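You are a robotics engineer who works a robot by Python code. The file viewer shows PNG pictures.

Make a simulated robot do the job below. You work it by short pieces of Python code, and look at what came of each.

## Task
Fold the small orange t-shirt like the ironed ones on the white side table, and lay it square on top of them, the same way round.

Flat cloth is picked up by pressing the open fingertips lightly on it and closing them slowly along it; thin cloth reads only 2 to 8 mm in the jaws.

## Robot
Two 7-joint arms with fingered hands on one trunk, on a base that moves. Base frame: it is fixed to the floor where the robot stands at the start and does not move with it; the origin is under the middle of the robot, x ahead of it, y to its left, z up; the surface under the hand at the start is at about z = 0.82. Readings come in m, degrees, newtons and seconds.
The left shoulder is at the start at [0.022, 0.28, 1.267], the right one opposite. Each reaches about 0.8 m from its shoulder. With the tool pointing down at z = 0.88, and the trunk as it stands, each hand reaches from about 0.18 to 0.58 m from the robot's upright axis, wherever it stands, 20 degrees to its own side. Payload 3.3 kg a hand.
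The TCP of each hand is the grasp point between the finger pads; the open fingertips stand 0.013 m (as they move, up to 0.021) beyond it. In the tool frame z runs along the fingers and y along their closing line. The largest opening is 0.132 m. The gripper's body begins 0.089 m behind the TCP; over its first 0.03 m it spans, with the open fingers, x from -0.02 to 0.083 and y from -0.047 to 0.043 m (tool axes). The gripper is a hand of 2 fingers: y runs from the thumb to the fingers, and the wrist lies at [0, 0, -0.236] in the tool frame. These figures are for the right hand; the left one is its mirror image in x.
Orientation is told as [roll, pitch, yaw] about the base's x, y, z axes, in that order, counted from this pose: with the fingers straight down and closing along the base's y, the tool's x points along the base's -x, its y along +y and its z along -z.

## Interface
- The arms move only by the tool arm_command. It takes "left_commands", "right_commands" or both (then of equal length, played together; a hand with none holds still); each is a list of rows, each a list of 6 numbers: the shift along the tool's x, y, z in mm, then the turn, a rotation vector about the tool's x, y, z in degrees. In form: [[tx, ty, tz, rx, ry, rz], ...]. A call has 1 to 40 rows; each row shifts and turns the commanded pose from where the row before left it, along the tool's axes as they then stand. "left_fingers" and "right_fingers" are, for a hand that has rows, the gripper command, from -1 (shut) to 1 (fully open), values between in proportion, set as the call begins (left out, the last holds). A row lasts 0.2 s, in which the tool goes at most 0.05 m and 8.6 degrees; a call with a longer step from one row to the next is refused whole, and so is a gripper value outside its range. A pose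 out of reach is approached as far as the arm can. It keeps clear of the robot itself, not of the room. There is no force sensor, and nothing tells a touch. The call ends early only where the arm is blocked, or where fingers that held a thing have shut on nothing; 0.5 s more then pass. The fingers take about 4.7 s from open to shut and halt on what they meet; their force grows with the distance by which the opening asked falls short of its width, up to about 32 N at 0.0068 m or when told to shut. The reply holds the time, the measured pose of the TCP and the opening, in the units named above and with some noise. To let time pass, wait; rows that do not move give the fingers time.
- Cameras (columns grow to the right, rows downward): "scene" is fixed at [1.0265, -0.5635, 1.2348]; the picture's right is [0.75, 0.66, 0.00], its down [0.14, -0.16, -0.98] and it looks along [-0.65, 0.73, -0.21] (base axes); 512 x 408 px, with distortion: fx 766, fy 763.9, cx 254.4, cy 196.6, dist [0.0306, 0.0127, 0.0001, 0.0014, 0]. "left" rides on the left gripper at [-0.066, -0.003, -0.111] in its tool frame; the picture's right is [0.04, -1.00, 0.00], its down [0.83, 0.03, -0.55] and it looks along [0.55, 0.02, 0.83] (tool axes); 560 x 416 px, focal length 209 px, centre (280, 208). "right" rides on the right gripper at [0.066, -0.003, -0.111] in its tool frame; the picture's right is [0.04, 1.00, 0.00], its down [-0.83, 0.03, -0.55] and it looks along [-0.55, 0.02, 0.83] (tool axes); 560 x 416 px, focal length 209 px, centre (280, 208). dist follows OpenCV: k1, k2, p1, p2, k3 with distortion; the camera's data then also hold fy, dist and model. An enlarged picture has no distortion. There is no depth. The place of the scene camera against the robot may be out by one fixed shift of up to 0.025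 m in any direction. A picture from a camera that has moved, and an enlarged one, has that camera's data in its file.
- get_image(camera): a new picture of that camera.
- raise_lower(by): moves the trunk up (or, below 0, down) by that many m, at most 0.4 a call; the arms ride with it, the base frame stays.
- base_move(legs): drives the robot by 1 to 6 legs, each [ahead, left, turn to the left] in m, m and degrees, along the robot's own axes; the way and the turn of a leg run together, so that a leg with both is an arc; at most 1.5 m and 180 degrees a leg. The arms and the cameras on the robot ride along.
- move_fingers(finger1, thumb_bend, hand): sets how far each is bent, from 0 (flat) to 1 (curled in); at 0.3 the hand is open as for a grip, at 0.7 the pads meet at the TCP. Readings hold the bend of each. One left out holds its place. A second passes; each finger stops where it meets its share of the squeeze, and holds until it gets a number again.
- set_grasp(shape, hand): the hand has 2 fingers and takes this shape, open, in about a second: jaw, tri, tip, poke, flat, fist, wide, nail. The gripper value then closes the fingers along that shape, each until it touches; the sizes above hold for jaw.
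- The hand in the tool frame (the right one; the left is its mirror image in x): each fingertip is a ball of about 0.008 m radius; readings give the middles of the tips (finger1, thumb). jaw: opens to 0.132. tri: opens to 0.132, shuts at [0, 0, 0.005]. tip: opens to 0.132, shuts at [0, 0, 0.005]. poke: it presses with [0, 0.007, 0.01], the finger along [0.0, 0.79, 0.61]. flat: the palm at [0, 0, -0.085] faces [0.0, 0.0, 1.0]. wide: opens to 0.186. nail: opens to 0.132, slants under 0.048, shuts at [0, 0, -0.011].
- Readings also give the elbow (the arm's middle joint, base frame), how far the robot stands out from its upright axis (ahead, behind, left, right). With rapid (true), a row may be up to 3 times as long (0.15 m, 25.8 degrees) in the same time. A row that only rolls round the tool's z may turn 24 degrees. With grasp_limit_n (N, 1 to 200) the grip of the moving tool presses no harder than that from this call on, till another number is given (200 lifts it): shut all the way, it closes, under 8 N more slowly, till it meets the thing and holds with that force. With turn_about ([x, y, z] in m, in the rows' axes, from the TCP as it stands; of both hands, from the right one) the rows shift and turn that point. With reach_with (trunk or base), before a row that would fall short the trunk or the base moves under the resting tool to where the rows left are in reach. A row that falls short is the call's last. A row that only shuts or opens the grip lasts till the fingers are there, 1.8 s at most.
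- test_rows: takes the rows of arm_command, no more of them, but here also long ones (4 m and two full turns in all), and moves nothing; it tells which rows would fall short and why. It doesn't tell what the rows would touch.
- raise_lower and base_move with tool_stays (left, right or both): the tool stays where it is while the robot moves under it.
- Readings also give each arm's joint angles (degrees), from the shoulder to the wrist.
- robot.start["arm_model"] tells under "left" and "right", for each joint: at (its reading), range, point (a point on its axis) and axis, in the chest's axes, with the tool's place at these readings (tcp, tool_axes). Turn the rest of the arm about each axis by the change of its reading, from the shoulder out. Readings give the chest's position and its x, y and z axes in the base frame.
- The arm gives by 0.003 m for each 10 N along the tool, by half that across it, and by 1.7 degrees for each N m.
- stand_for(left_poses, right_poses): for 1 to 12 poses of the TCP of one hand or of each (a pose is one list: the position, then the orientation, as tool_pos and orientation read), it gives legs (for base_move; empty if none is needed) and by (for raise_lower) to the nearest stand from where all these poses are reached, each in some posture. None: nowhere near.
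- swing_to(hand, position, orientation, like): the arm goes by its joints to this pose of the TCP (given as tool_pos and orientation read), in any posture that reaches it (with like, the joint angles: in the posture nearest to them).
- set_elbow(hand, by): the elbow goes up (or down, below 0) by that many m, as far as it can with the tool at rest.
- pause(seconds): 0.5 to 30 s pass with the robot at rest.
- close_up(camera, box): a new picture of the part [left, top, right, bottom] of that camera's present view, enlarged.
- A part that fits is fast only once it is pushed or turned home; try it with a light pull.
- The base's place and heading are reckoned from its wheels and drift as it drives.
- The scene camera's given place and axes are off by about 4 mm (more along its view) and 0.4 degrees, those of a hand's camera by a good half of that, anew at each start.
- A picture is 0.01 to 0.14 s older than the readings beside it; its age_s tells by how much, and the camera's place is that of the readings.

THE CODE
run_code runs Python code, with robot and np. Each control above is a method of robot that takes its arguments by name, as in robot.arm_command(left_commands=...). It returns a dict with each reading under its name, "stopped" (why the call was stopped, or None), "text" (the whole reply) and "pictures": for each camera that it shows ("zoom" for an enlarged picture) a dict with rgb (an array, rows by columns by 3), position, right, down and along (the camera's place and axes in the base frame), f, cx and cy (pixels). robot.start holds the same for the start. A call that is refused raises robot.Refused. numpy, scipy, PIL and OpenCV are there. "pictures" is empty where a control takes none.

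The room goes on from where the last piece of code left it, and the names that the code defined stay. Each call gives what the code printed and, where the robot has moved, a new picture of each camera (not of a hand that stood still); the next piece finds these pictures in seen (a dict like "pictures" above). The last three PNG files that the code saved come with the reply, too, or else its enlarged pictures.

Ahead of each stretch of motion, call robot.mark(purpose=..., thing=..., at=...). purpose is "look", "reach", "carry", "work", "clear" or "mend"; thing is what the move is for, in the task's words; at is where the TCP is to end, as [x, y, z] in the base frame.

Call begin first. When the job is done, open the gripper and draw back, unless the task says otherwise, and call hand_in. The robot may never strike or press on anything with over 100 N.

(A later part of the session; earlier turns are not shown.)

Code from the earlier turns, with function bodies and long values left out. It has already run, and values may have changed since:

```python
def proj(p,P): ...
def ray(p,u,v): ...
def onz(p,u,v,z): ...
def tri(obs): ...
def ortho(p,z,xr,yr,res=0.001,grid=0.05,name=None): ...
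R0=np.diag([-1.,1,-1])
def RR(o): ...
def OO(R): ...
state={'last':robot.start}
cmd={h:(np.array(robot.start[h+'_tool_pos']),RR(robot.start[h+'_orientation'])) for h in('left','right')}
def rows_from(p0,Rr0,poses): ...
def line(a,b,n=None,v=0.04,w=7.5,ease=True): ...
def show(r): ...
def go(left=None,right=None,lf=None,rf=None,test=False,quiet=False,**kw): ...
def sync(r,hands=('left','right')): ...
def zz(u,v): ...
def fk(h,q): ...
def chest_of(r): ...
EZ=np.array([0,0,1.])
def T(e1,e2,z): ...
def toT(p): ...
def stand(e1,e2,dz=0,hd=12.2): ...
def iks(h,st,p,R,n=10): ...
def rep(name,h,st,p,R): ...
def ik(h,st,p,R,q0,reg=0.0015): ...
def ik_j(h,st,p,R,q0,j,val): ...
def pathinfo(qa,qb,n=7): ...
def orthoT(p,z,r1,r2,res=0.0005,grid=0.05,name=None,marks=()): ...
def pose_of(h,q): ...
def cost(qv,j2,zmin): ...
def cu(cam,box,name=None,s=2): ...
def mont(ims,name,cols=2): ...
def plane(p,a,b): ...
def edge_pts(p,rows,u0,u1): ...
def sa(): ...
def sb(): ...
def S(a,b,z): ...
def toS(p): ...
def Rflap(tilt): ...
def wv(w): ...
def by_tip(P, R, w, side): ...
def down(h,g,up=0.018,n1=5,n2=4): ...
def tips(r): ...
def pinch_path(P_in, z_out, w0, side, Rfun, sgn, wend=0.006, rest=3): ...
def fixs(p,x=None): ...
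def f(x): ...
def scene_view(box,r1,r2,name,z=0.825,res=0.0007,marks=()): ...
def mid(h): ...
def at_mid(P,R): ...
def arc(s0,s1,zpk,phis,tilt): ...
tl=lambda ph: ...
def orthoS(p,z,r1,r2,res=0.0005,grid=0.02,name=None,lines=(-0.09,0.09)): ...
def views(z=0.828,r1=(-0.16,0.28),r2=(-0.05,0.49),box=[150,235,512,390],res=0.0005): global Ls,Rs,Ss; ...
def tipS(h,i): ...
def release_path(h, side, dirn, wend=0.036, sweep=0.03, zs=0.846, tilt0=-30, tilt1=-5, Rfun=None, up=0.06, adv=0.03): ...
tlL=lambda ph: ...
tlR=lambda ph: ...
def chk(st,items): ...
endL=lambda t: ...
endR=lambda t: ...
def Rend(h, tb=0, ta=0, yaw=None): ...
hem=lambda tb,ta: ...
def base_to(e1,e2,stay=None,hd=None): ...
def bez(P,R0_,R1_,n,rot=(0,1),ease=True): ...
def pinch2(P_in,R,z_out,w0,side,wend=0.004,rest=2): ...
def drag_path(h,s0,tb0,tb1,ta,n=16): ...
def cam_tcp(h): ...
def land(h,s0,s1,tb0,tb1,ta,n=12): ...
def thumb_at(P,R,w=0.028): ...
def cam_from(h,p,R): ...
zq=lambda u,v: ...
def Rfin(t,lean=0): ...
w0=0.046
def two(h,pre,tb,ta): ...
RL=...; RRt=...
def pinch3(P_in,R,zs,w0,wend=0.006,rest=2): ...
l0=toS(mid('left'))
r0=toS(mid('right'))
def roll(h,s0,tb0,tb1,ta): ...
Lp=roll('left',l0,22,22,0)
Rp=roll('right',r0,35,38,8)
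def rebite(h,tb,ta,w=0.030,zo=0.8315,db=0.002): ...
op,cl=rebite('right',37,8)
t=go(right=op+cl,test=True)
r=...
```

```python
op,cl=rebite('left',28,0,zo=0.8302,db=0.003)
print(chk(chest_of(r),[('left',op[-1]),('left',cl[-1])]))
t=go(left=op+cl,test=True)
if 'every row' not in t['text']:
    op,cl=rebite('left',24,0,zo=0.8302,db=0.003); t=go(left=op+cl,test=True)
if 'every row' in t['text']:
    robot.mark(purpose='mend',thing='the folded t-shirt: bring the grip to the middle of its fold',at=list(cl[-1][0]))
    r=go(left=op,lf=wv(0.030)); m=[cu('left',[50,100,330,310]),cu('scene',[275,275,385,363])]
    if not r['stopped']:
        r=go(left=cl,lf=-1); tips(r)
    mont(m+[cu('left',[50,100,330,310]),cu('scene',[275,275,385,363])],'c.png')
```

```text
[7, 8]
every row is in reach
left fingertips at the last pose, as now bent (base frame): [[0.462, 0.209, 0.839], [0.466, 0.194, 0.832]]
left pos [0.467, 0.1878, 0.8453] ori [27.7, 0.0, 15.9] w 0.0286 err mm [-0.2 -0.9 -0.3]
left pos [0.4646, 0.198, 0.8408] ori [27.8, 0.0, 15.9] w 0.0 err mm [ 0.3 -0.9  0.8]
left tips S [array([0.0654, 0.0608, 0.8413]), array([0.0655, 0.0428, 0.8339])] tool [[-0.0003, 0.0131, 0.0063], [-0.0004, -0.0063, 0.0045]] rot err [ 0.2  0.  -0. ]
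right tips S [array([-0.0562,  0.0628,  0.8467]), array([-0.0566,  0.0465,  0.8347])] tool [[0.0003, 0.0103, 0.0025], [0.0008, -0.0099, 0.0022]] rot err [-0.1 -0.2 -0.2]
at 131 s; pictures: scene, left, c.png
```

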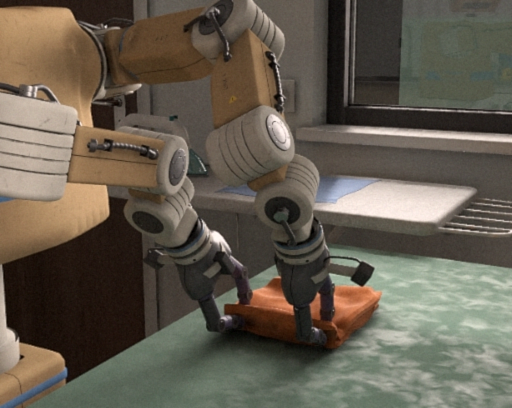

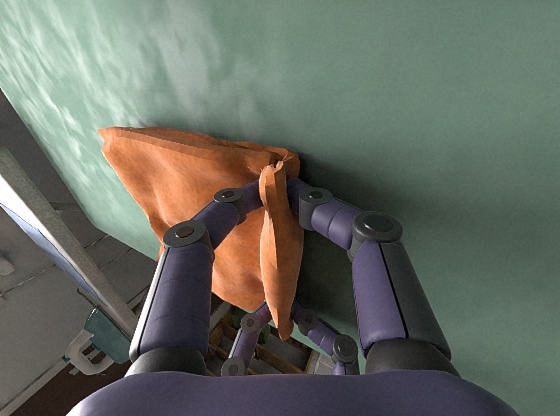

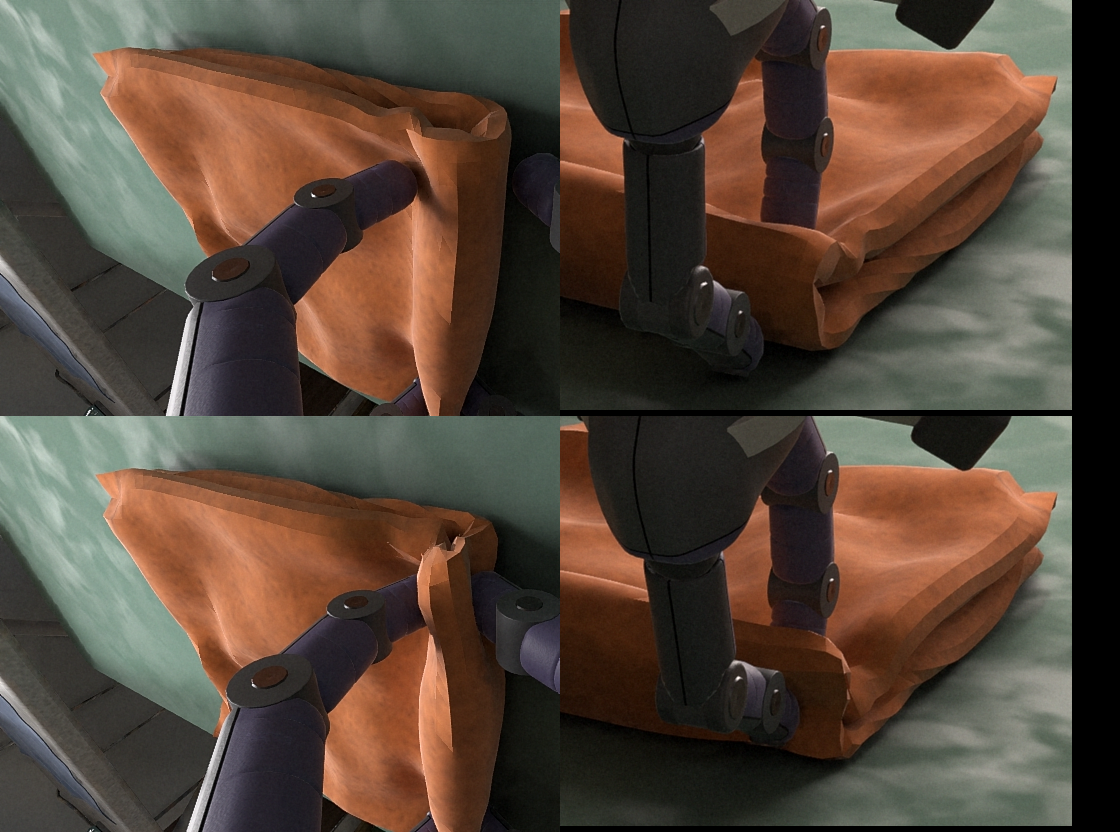

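```python
l0=toS(mid('left'));r0=toS(mid('right'));print(l0,r0)
def lift(h,s0,tb0,tb1,ta,n=8):
    pts=bez([S(*s0),S(s0[0],s0[1],s0[2]+0.05),S(s0[0],s0[1]-0.03,0.935)],R0,R0,n)
    return [at_mid(P,Rend(h,tb0+(tb1-tb0)*(k+1)/n,ta)) for k,(P,_) in enumerate(pts)]
Lp=lift('left',l0,28,16,0);Rp=lift('right',r0,37,28,8)
t=go(left=Lp,right=Rp,test=True)
if 'every row' in t['text']:
    robot.mark(purpose='carry',thing='the folded t-shirt',at=list(T(0.495,-0.567,0.905)))
    r=go(left=Lp,right=Rp); tips(r)
    m=[cu('right',[180,80,520,330]),cu('left',[20,100,360,350]),cu('scene',[170,190,400,374])]; mont(m,'a.png')
```

```text
[0.065      0.04956455 0.83559892] [-0.055       0.05559353  0.83842087]
right hand would fall short: row 1, 2 (row 1: the arm would meet the robot's body; short by 0.003 m and 1.0 degrees; no clear posture reaches the last pose from here; it does with the base 0.071 m ahead and 0.071 to the left; it does with the tool turned by [15.0, 3.0, 2.0] degrees about the base axes; with reach_with the robot looks for a place from which the rows are in reach)
left fingertips at the last pose, as now bent (base frame): [[0.469, 0.184, 0.938], [0.474, 0.166, 0.933]]
right fingertips at the last pose, as now bent (base frame): [[0.352, 0.152, 0.942], [0.357, 0.135, 0.933]]
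at 131 s; pictures: scene
```

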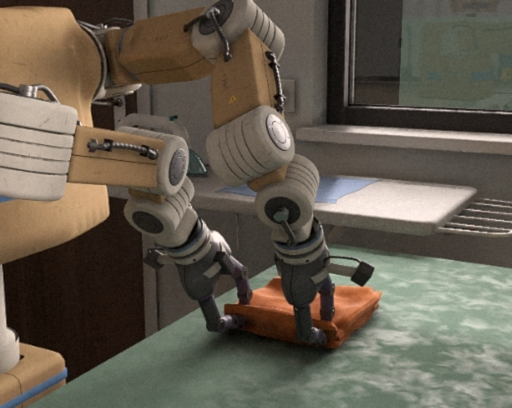

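```python
def lift(h,s0,tb0,tb1,ta,n=8):
    pts=bez([S(*s0),S(s0[0],s0[1]-0.012,s0[2]+0.04),S(s0[0],s0[1]-0.04,0.935)],R0,R0,n)
    return [at_mid(P,Rend(h,tb0+(tb1-tb0)*((k+1)/n)**p_,ta)) for k,(P,_) in enumerate(pts)]
p_=1;Lp=lift('left',l0,28,12,0);p_=2;Rp=lift('right',r0,37,31,8)
t=go(left=Lp,right=Rp,test=True)
if 'every row' in t['text']:
    robot.mark(purpose='carry',thing='the folded t-shirt',at=list(T(0.495,-0.567,0.905)))
    r=go(left=Lp,right=Rp); tips(r)
    m=[cu('right',[180,80,520,330]),cu('left',[20,100,360,350]),cu('scene',[170,190,400,374])]; mont(m,'a.png')
```

```text
every row is in reach
left fingertips at the last pose, as now bent (base frame): [[0.471, 0.175, 0.937], [0.476, 0.157, 0.934]]
right fingertips at the last pose, as now bent (base frame): [[0.354, 0.142, 0.943], [0.359, 0.126, 0.932]]
left pos [0.4745, 0.1617, 0.9401] ori [12.2, 0.1, 16.0] w 0.0008 err mm [-0.4 -0.   0.2]
right pos [0.357, 0.1337, 0.9386] ori [31.1, -6.8, 11.7] w 0.0149 err mm [-0.6  0.7 -0.6]
left tips S [array([0.0652, 0.0224, 0.9378]), array([0.065 , 0.0034, 0.9344])] tool [[-0.0006, 0.013, 0.0052], [-0.0004, -0.0063, 0.0045]] rot err [-0.2  0.1 -0.1]
right tips S [array([-0.056 ,  0.024 ,  0.9417]), array([-0.0565,  0.0066,  0.9316])] tool [[0.0003, 0.0103, 0.0025], [0.0008, -0.0099, 0.0022]] rot err [0.2 0.  0.1]
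at 135 s; pictures: scene, right, left, a.png
```

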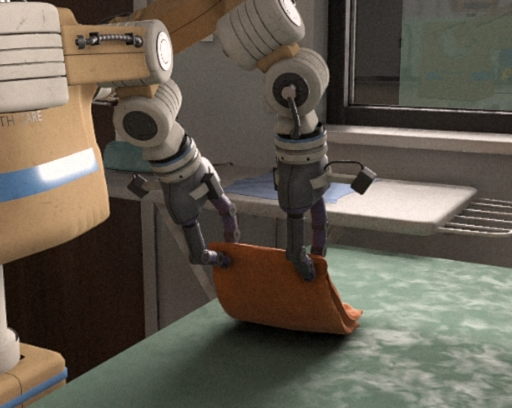

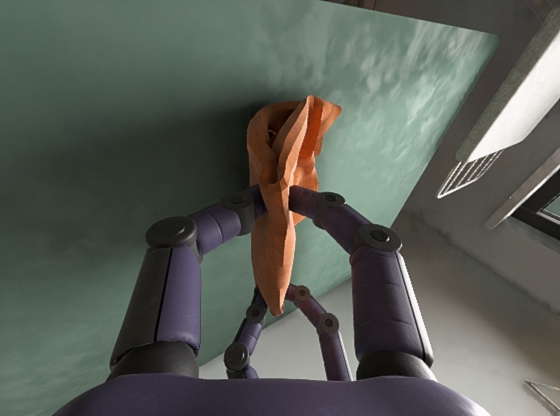

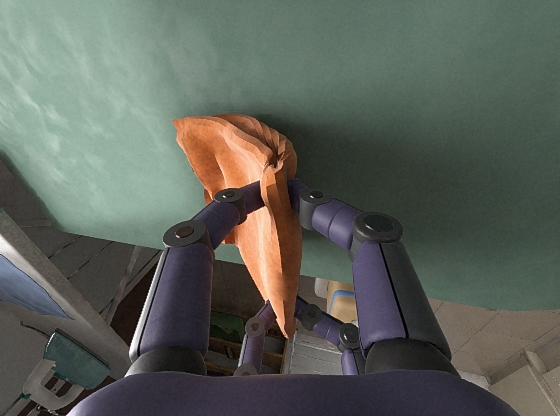

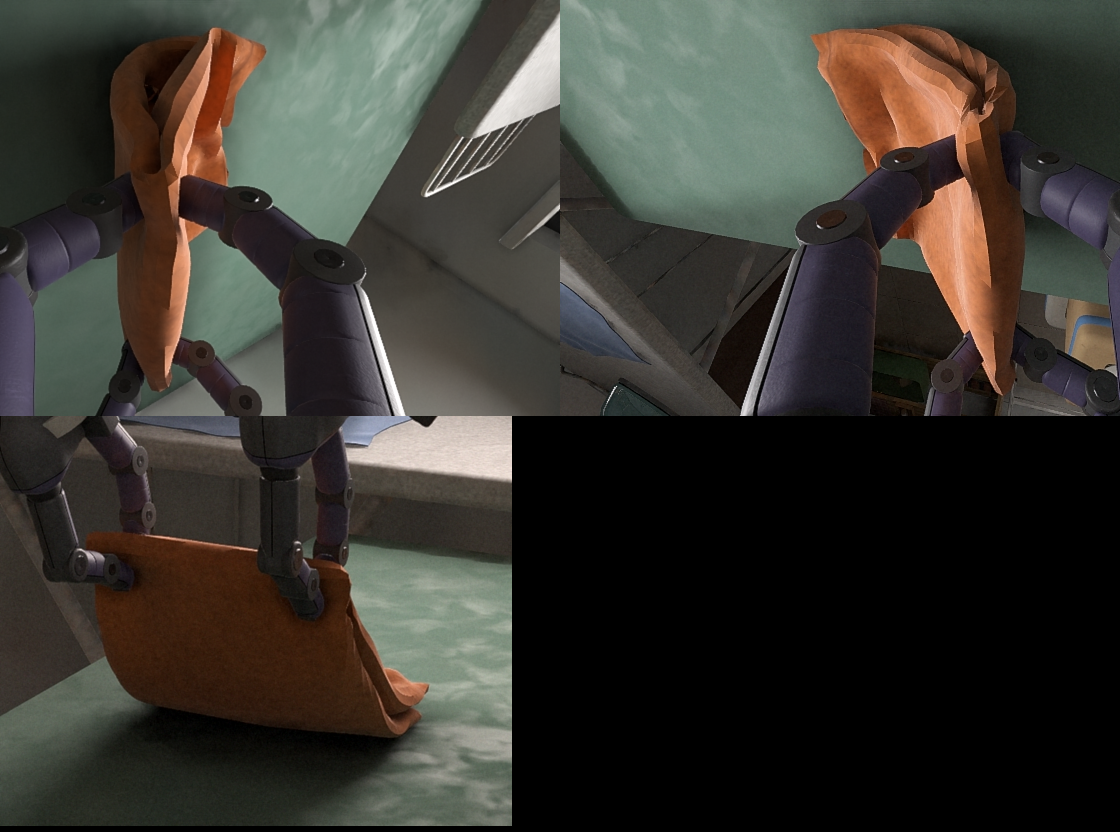

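```python
r=robot.raise_lower(by=0.19); show(r); sync(r); tips(r)
cu('scene',[130,60,420,340],'a.png'); mont([cu('right',[150,60,450,330]),cu('left',[130,60,430,330])],'b.png')
```

```text
time_s 142.3
stopped None
left_tool_pos [0.4752, 0.1613, 1.1289]
left_orientation [12.2, 0.2, 16.0]
left_gripper_width 0.0008
right_tool_pos [0.3566, 0.1338, 1.1286]
right_orientation [31.2, -6.8, 11.7]
right_gripper_width 0.0149
left_joint angles [114.4, 0.6, -119.1, 78.2, -80.1, 26.6, -106.1]
right_joint angles [83.6, -14.6, -76.6, 87.9, -74.5, -19.2, 95.2]
robot x, y, heading [0.0998, -0.0987, 13.2]
chest position [0.1057, -0.0986, 1.3693]
left tips S [array([0.0658, 0.0219, 1.1266]), array([0.0656, 0.0028, 1.1232])] tool [[-0.0006, 0.013, 0.0052], [-0.0004, -0.0063, 0.0045]] rot err [0. 0. 0.]
right tips S [array([-0.0563,  0.0242,  1.1317]), array([-0.0569,  0.0068,  1.1215])] tool [[0.0003, 0.0103, 0.0025], [0.0008, -0.0099, 0.0022]] rot err [0. 0. 0.]
at 145 s; pictures: scene, right, left, a.png, b.png
```

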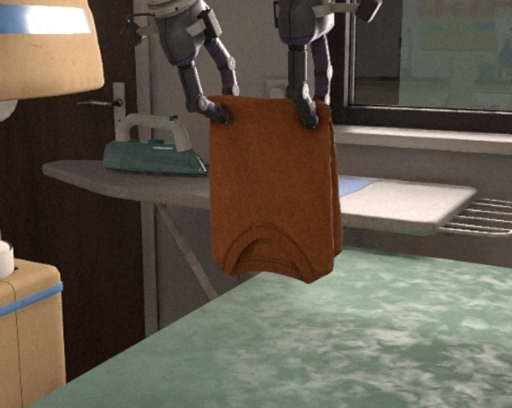

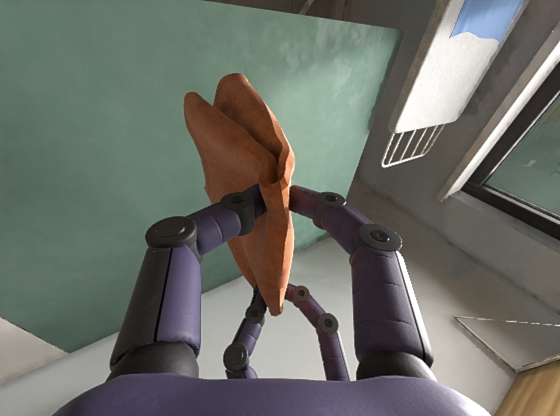

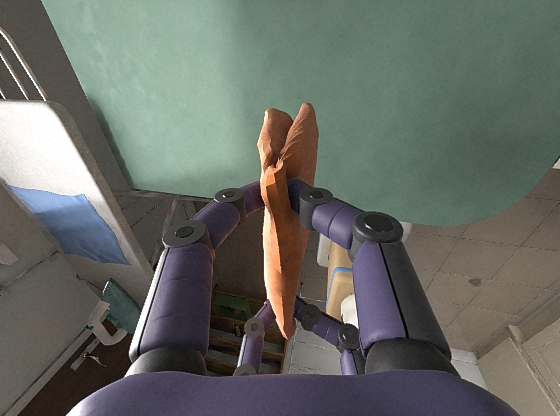

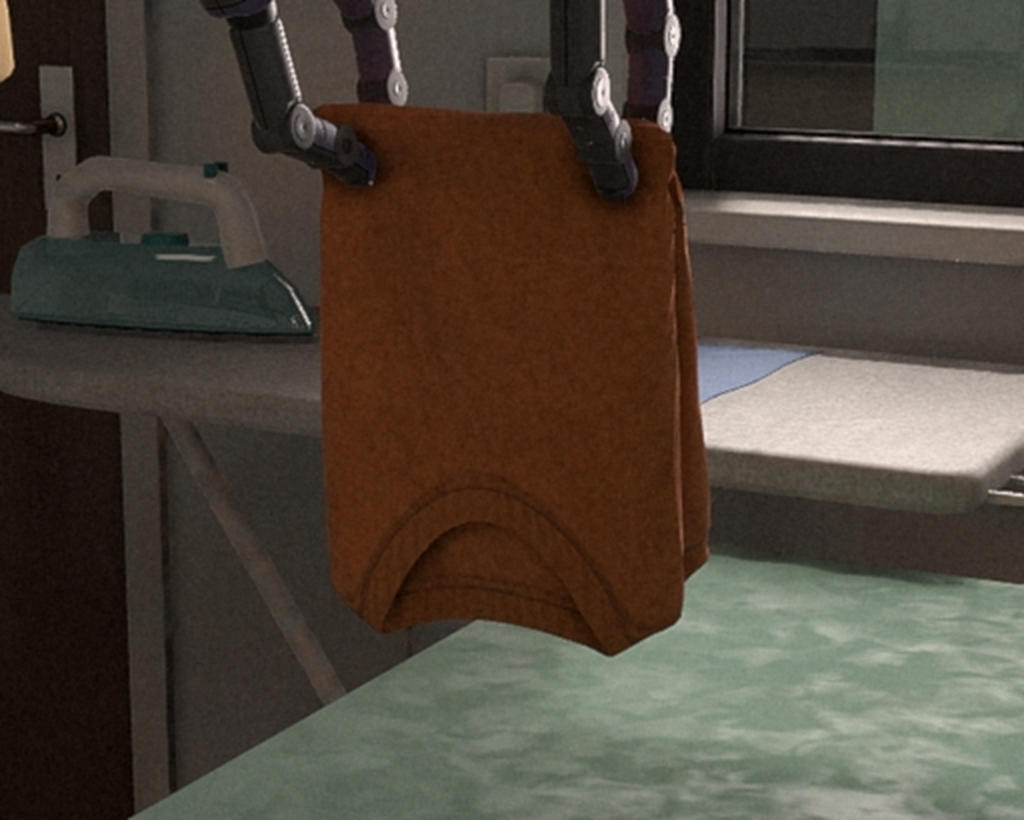

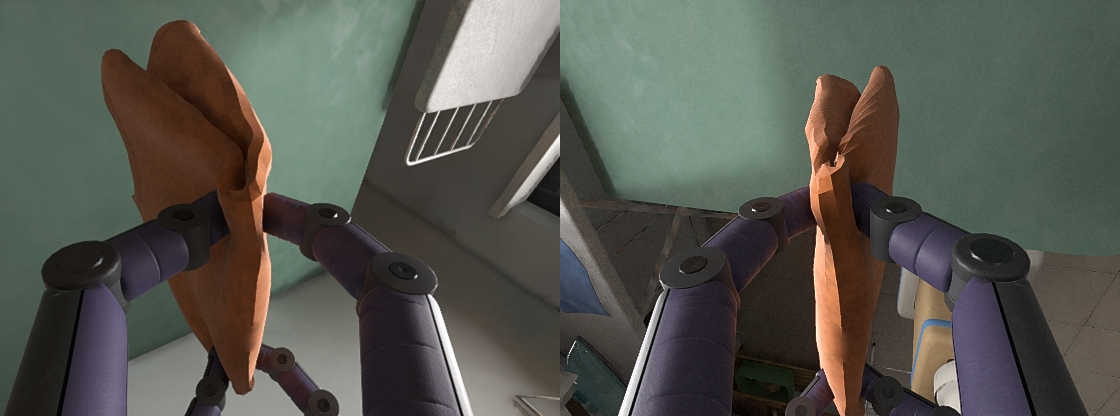

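```python
Sz=fixs(cu('scene',[130,60,420,340])); Lz=cu('left',[130,60,430,330]); Rz_=cu('right',[150,60,450,330])
r=state['last']
for h,uv in(('left',(615,178)),('right',(355,165))):
    P=np.array(r[h+'_tool_pos'])+RR(r[h+'_orientation'])@np.array(r[h+'_fingertips'][1]); print(h,'thumb pred',np.round(proj(Sz,P)*2),'seen',uv)
for nm,obs in [('shoulder far',[(Sz,682/2,620/2),(Lz,320,67)]),('hem far',[(Sz,708/2,556/2),(Lz,262,76)]),('shoulder near',[(Sz,334/2,585/2),(Rz_,107,51)]),('top far',[(Sz,668/2,128/2),(Lz,270,170)]),('top near',[(Sz,312/2,106/2),(Rz_,243,197)])]:
    X,e=tri(obs); print(nm,np.round(toS(X),3),np.round(e[0]*1000,1))
def onb(p,u,v,b):
    d=ray(p,u,v); t=(b-toS(p['position'])[1])/(d@sb()); return toS(p['position']+t*d)
for b in(-0.02,-0.01,0.0): print(b,np.round(onb(Sz,611/2,656/2,b),3),np.round(onb(Sz,384/2,633/2,b),3))
```

```text
left thumb pred [618. 163.] seen (615, 178)
right thumb pred [351. 154.] seen (355, 165)
shoulder far [0.092 0.014 0.934] 0.2
hem far [0.087 0.062 0.949] 0.2
shoulder near [-0.071  0.009  0.929] 2.1
top far [0.085 0.009 1.137] 1.1
top near [-0.075  0.005  1.141] 0.4
-0.02 [ 0.074 -0.02   0.926] [-0.029 -0.02   0.922]
-0.01 [ 0.071 -0.01   0.922] [-0.034 -0.01   0.918]
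0.0 [0.067 0.    0.919] [-0.039  0.     0.914]
at 146 s; pictures: 330_zoom.png, 331_zoom.png, 332_zoom.png
```

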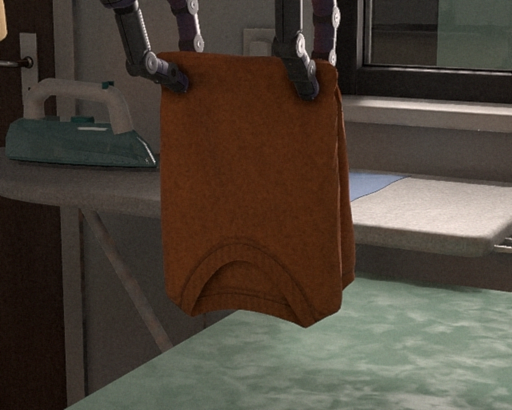

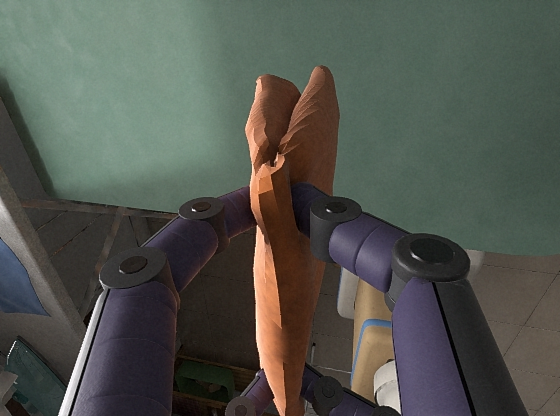

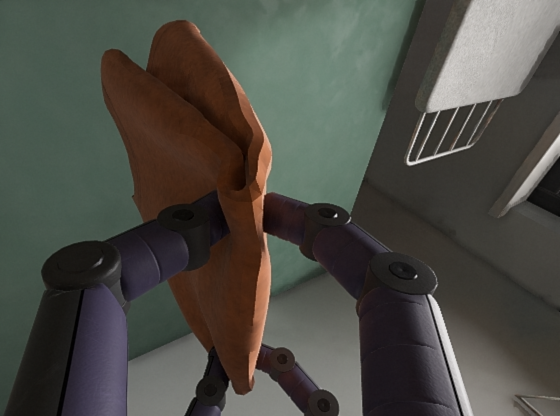

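```python
mL,mR=mid('left'),mid('right'); c0=(mL+mR)/2; dv=mL-mR; sep=np.linalg.norm(dv[:2]); y0=np.degrees(np.arctan2(dv[1],dv[0])); print(toT(c0),sep,y0,dv[2])
def pair(c,yaw,tbL,tbR,yawh=None,taL=-5,taR=8):
    u=np.array([np.cos(np.radians(yaw)),np.sin(np.radians(yaw)),0]); yh=yaw if yawh is None else yawh
    return at_mid(c+u*sep/2,Rend('l',tbL,taL,yaw=yh)),at_mid(c-u*sep/2,Rend('r',tbR,taR,yaw=yh))
x,y,hd=state['last']['robot x, y, heading']; rb=toT(np.array([x,y,0]))
c1=T(rb[0]+0.42,rb[1]+0.005,1.135); n=18; s=np.arange(1,n+1)/n; a_=0.2; vm=1/(1-a_); s=np.where(s<a_,vm*s*s/(2*a_),np.where(s>1-a_,1-vm*(1-s)**2/(2*a_),vm*(s-a_/2)))
Lp=[];Rp=[]
for k in s:
    yaw=y0+(102.7-y0)*k; a,b=pair(c0+(c1-c0)*k,yaw,12+(-20-12)*k,31+(-20-31)*k,yawh=yaw+(15.9-y0)*(1-k),taL=-5*min(1,3*k)); Lp.append(a);Rp.append(b)
t=go(left=Lp,right=Rp,test=True)
if 'every row' in t['text']:
    r=go(left=Lp,right=Rp); print(r['left_joint angles'],r['right_joint angles'])
```

```text
[0.43790921 0.05814713 1.12418311] 0.12111726403873278 12.334050889822 -0.00034031366163755905
every row is in reach
left fingertips at the last pose, as now bent (base frame): [[0.484, 0.051, 1.132], [0.501, 0.055, 1.138]]
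right fingertips at the last pose, as now bent (base frame): [[0.513, -0.067, 1.135], [0.531, -0.063, 1.142]]
left pos [0.4936, 0.0536, 1.1411] ori [-20.3, 4.8, 100.8] w 0.0013 err mm [-0.6 -0.5  1.4]
right pos [0.5222, -0.0654, 1.1403] ori [-20.5, -7.6, 105.6] w 0.0145 err mm [ 1.1 -0.2  0.6]
[112.8, 5.9, -104.3, 104.5, -70.5, -2.0, 7.5] [116.9, 7.5, -110.4, 107.6, -61.7, -1.2, 9.4]
at 151 s; pictures: scene, right, left
```

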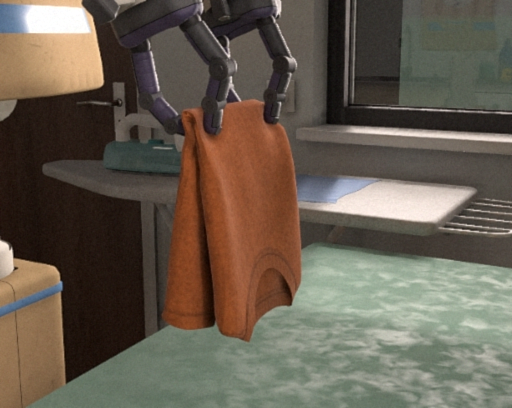

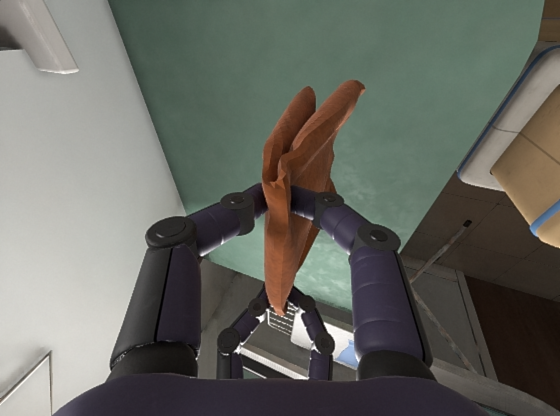

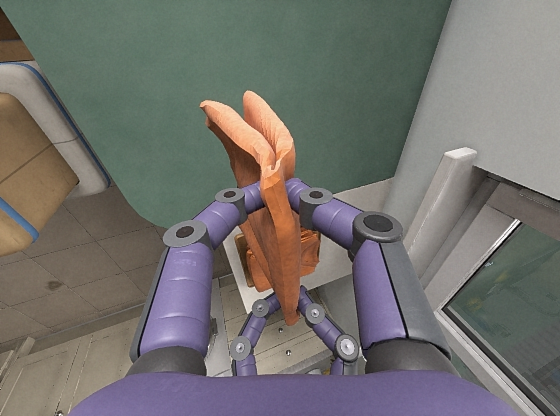

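```python
r=base_to(0.097,-0.492,hd=12.4); sync(r); tips(r)
print([np.round(toT(mid(h)),3) for h in cmd])
Ls=robot.get_image(camera='left')['pictures']['left'];Rs=robot.get_image(camera='right')['pictures']['right']
RA=cu('right',[90,20,420,265],'a.png');LA=cu('left',[140,20,470,265],'b.png')
```

```text
base T [ 0.0987 -0.494 ] 12.7 stopped None
left err [-0.   3.8  1.3] [112.8, 5.9, -104.3, 104.5, -70.5, -2.0, 7.5]
right err [2.  3.9 0.1] [116.8, 7.5, -110.4, 107.6, -61.6, -1.3, 9.5]
left tips S [array([ 0.0438, -0.4771,  1.133 ]), array([ 0.0606, -0.4779,  1.1389])] tool [[-0.0001, 0.0115, 0.0043], [-0.0004, -0.0063, 0.0045]] rot err [0. 0. 0.]
right tips S [array([ 0.039 , -0.5989,  1.135 ]), array([ 0.0572, -0.601 ,  1.1411])] tool [[-0.0002, 0.0094, 0.0017], [0.0008, -0.0099, 0.0022]] rot err [0. 0. 0.]
[array([ 0.52 , -0.428,  1.136]), array([ 0.522, -0.55 ,  1.135])]
at 157 s; pictures: scene, right, left, a.png, b.png
```

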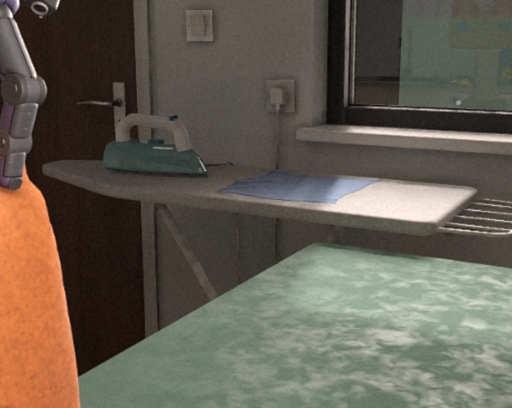

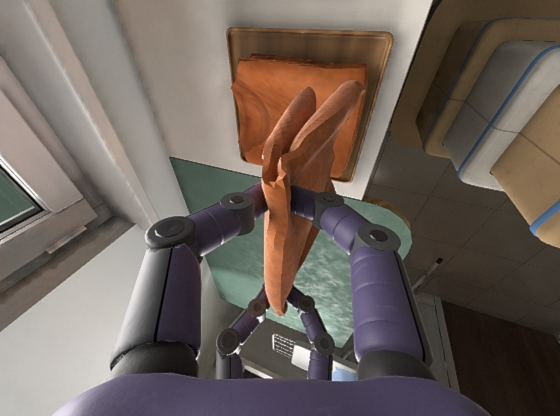

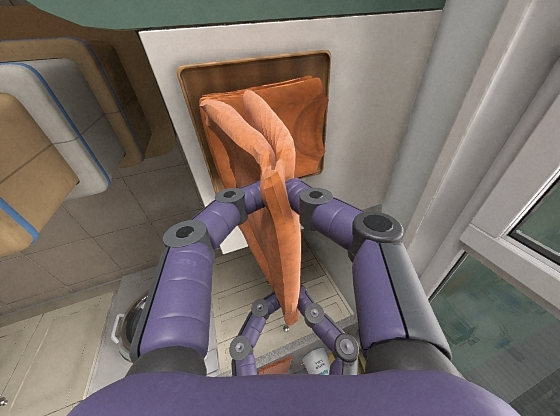

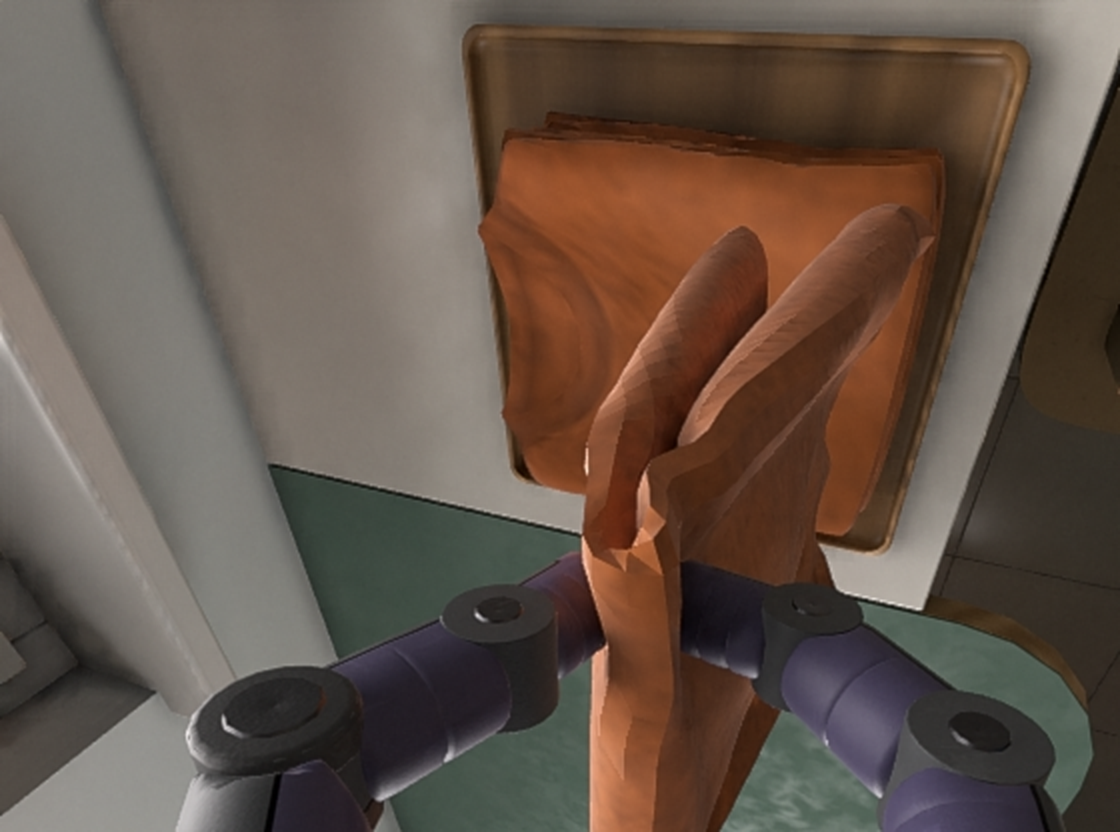

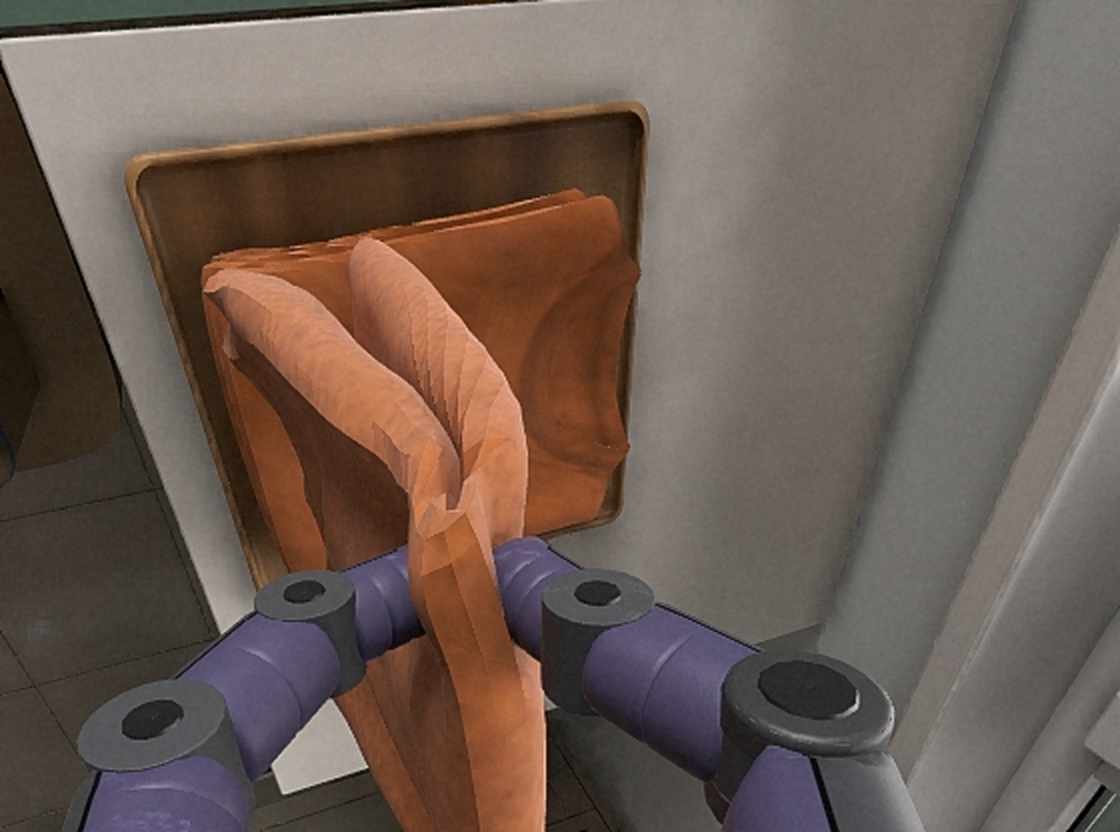

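```python
ST={}
for nm,a,b in [('collarR',(479,232),(629,448)),('collarL',(503,412),(640,271)),('farR',(508,138),(598,517)),('farL',(527,478),(610,202)),('nearL',(850,532),(207,278)),('trayFL',(514,474),(645,106)),('trayNL',(885,550),(130,160)),('trayFR',(468,32),(620,520))]:
    X,e=tri([(RA,a[0]/2,a[1]/2),(LA,b[0]/2,b[1]/2)]); ST[nm]=toT(X); print(nm,np.round(toT(X),4),np.round(e[0]*1000,1))
print('nearR',np.round(toT(onz(RA,936/2,163/2,0.876)),4))
for nm,p,uv,z in [('shoulderR',RA,(745,228),0.945),('hemR',RA,(915,212),0.962),('shoulderL',LA,(362,238),0.945),('hemL',LA,(212,280),0.962)]: print(nm,np.round(toT(onz(p,uv[0]/2,uv[1]/2,z)),4))
orthoT(RA,0.873,(0.42,0.76),(-0.66,-0.34),0.0004,name='a.png');orthoT(LA,0.873,(0.42,0.76),(-0.66,-0.34),0.0004,name='b.png')
```

```text
collarR [ 0.7123 -0.5386  0.8763] 2.3
collarL [ 0.7109 -0.439   0.8715] 2.3
farR [ 0.691  -0.5809  0.8793] 3.4
farL [ 0.6879 -0.404   0.8813] 1.1
nearL [ 0.4892 -0.4172  0.8801] 1.1
trayFL [ 0.7328 -0.3689  0.8267] 1.6
trayNL [ 0.4675 -0.3766  0.8242] 3.4
trayFR [ 0.7357 -0.6165  0.8338] 4.1
nearR [ 0.4949 -0.5886  0.876 ]
shoulderR [ 0.5538 -0.571   0.945 ]
hemR [ 0.4954 -0.5852  0.962 ]
shoulderL [ 0.5471 -0.3981  0.945 ]
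hemL [ 0.4903 -0.4031  0.962 ]
at 157 s; pictures: a.png, b.png
```

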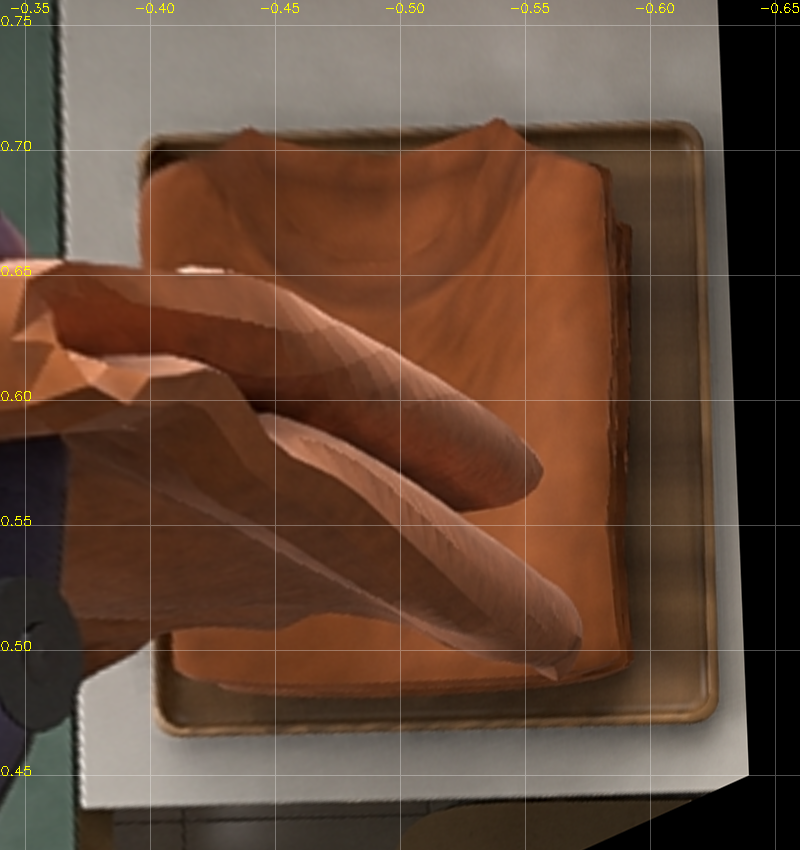

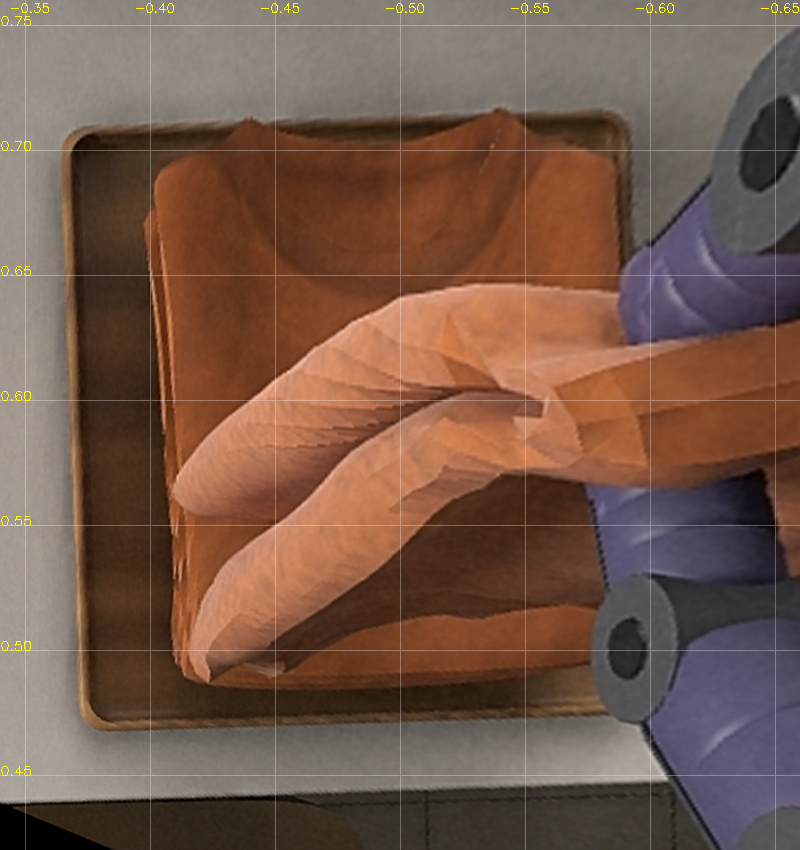

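```python
KY=np.radians(12.2+1.6); KA=np.array([np.cos(KY),np.sin(KY),0]); KB=np.array([-np.sin(KY),np.cos(KY),0]); KO=T(0.598,-0.497,0)
def K(u,v,z): return KO+u*KA+v*KB+z*EZ     # u: towards the collar, from the stack's middle
def toK(p): d=np.asarray(p)-KO; return np.array([d@KA,d@KB,d[2]])
mL,mR=mid('left'),mid('right'); c0=(mL+mR)/2; dv=mL-mR; y0=np.degrees(np.arctan2(dv[1],dv[0])); print(toK(c0),y0,np.linalg.norm(dv))
n=16; pts=bez([c0,K(0.10,0.0,1.14),K(0.145,0.0,1.12),K(0.140,0.0,1.036)],R0,R0,n)
Lp=[];Rp=[]
for k,(P,_) in enumerate(pts):
    s=min(1,(k+1)/10); a,b=pair(P,y0+(103.8-y0)*s,-20-26*s,-20-26*s); Lp.append(a);Rp.append(b)
print(chk(chest_of(state['last']),[('left',Lp[10]),('right',Rp[10]),('left',Lp[-1]),('right',Rp[-1])]))
t=go(left=Lp,right=Rp,test=True)
if 'every row' in t['text']:
    robot.mark(purpose='carry',thing='the folded t-shirt: lay it on the ironed ones',at=list(K(-0.09,-0.06,0.90)))
    r=go(left=Lp,right=Rp); print(r['left_joint angles'],r['right_joint angles'])
    RA=cu('right',[230,20,560,265],'a.png');LA=cu('left',[0,20,330,265],'b.png')
```

```text
[-0.07721355  0.01000784  1.13574293] 103.11233404913698 0.12143732048698146
[27, 32, 25, 30]
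every row is in reach
left fingertips at the last pose, as now bent (base frame): [[0.803, -0.268, 1.027], [0.815, -0.265, 1.04]]
right fingertips at the last pose, as now bent (base frame): [[0.831, -0.387, 1.032], [0.844, -0.384, 1.045]]
left pos [0.8078, -0.2673, 1.039] ori [-46.0, 3.3, 100.2] w 0.0015 err mm [ 0.3  0.3 -0.5]
right pos [0.8363, -0.3859, 1.0391] ori [-46.4, -5.5, 109.9] w 0.0145 err mm [-0.3  0.4 -0.3]
[88.7, -6.4, -122.7, 54.2, -38.3, -23.1, -27.3] [89.5, 1.1, -122.7, 61.6, -31.3, -23.0, -32.5]
at 168 s; pictures: scene, right, left, a.png, b.png
```

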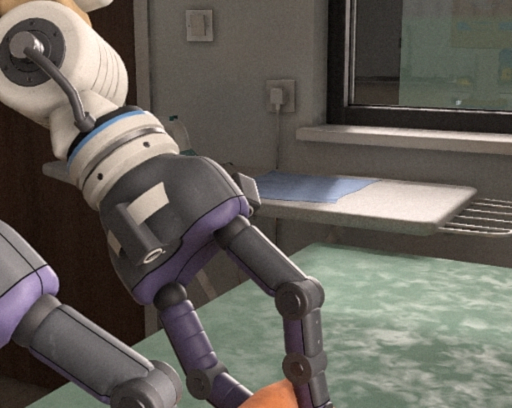

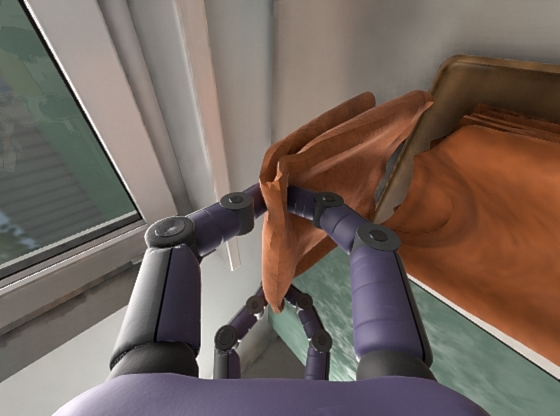

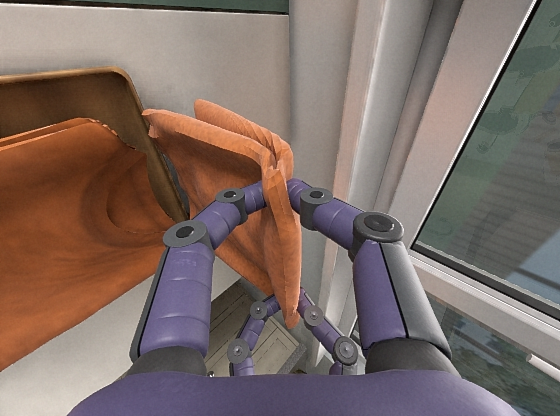

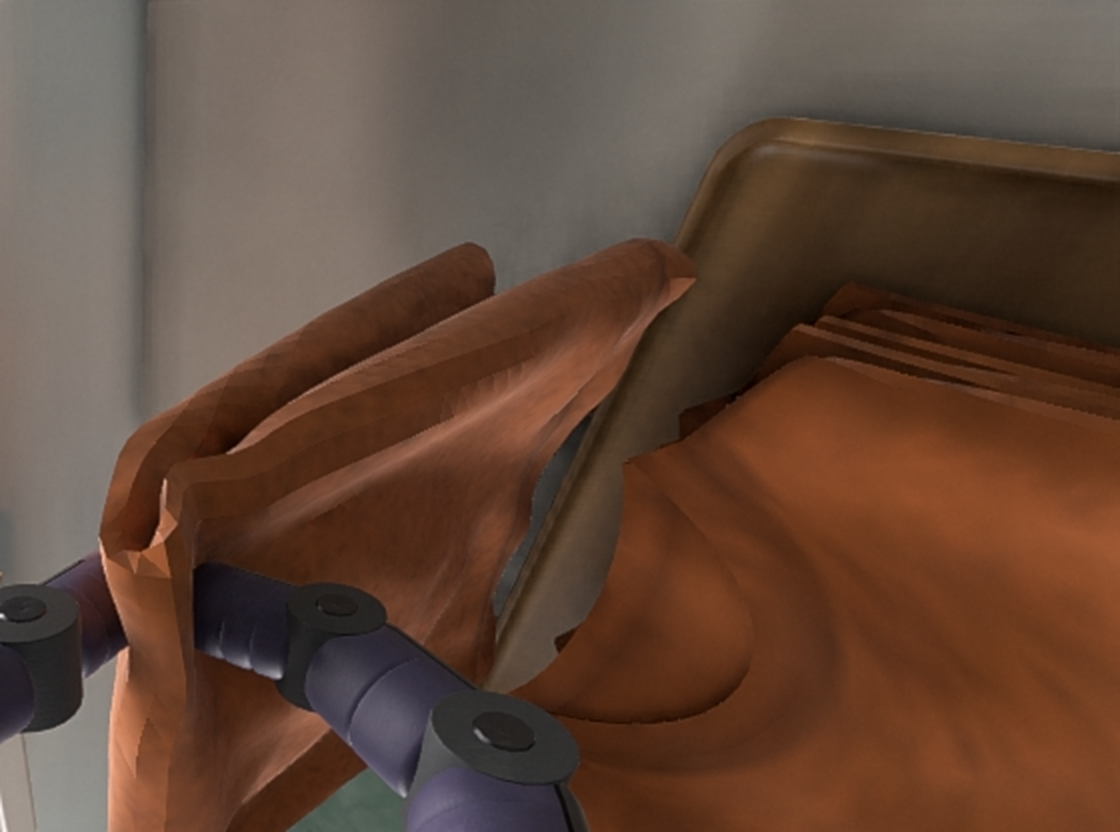

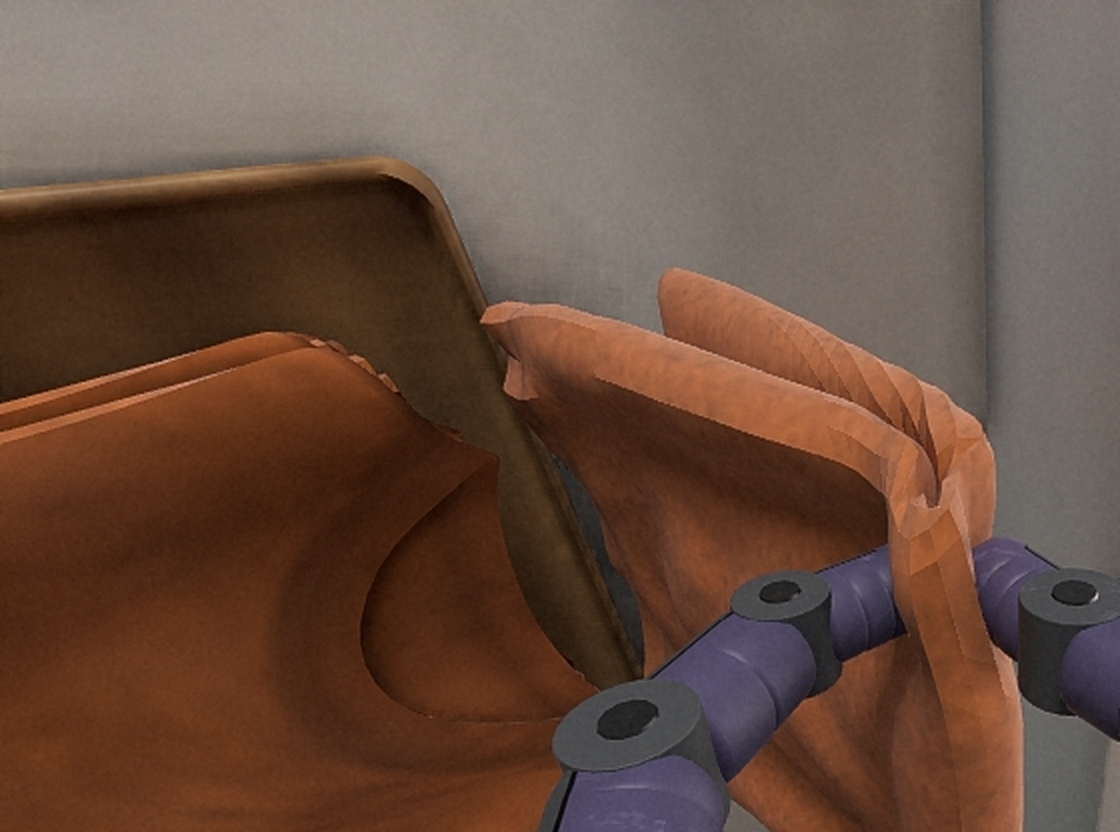

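```python
from scipy.interpolate import PchipInterpolator
way=np.array([(0.140,1.036),(0.10,1.032),(0.06,1.024),(0.02,1.007),(-0.02,0.980),(-0.050,0.948),(-0.068,0.920),(-0.080,0.904)])
L_=np.r_[0,np.cumsum(np.linalg.norm(np.diff(way,axis=0),axis=1))]; W=PchipInterpolator(L_,way)
def lay(ss,v=0.0,tb=lambda s:-46):
    Lp=[];Rp=[]
    for s in ss:
        u,z=W(s); a,b=pair(K(u,v,z),103.8,tb(s),tb(s)); Lp.append(a);Rp.append(b)
    return Lp,Rp
ss=[0.006,0.018,0.034,0.05,0.066,0.082,0.098,0.114,0.13,0.146,0.16,0.17,0.175]
Lp,Rp=lay(ss)
t=go(left=Lp,right=Rp,test=True)
if 'every row' in t['text']:
    r=go(left=Lp,right=Rp); print(toK((mid('left')+mid('right'))/2))
    RA=cu('right',[180,20,510,265],'a.png');LA=cu('left',[50,20,380,265],'b.png')
```

```text
every row is in reach
left fingertips at the last pose, as now bent (base frame): [[0.646, -0.307, 0.97], [0.659, -0.303, 0.983]]
right fingertips at the last pose, as now bent (base frame): [[0.674, -0.426, 0.975], [0.687, -0.422, 0.988]]
left pos [0.6505, -0.3054, 0.9815] ori [-46.0, 3.3, 100.2] w 0.0015 err mm [ 0.1  0.8 -0.5]
right pos [0.679, -0.4254, 0.9818] ori [-46.4, -5.5, 109.9] w 0.0145 err mm [-0.6 -0.5 -0.2]
[-2.17051002e-02  3.30497513e-18  9.78533379e-01]
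at 172 s; pictures: scene, right, left, a.png, b.png
```

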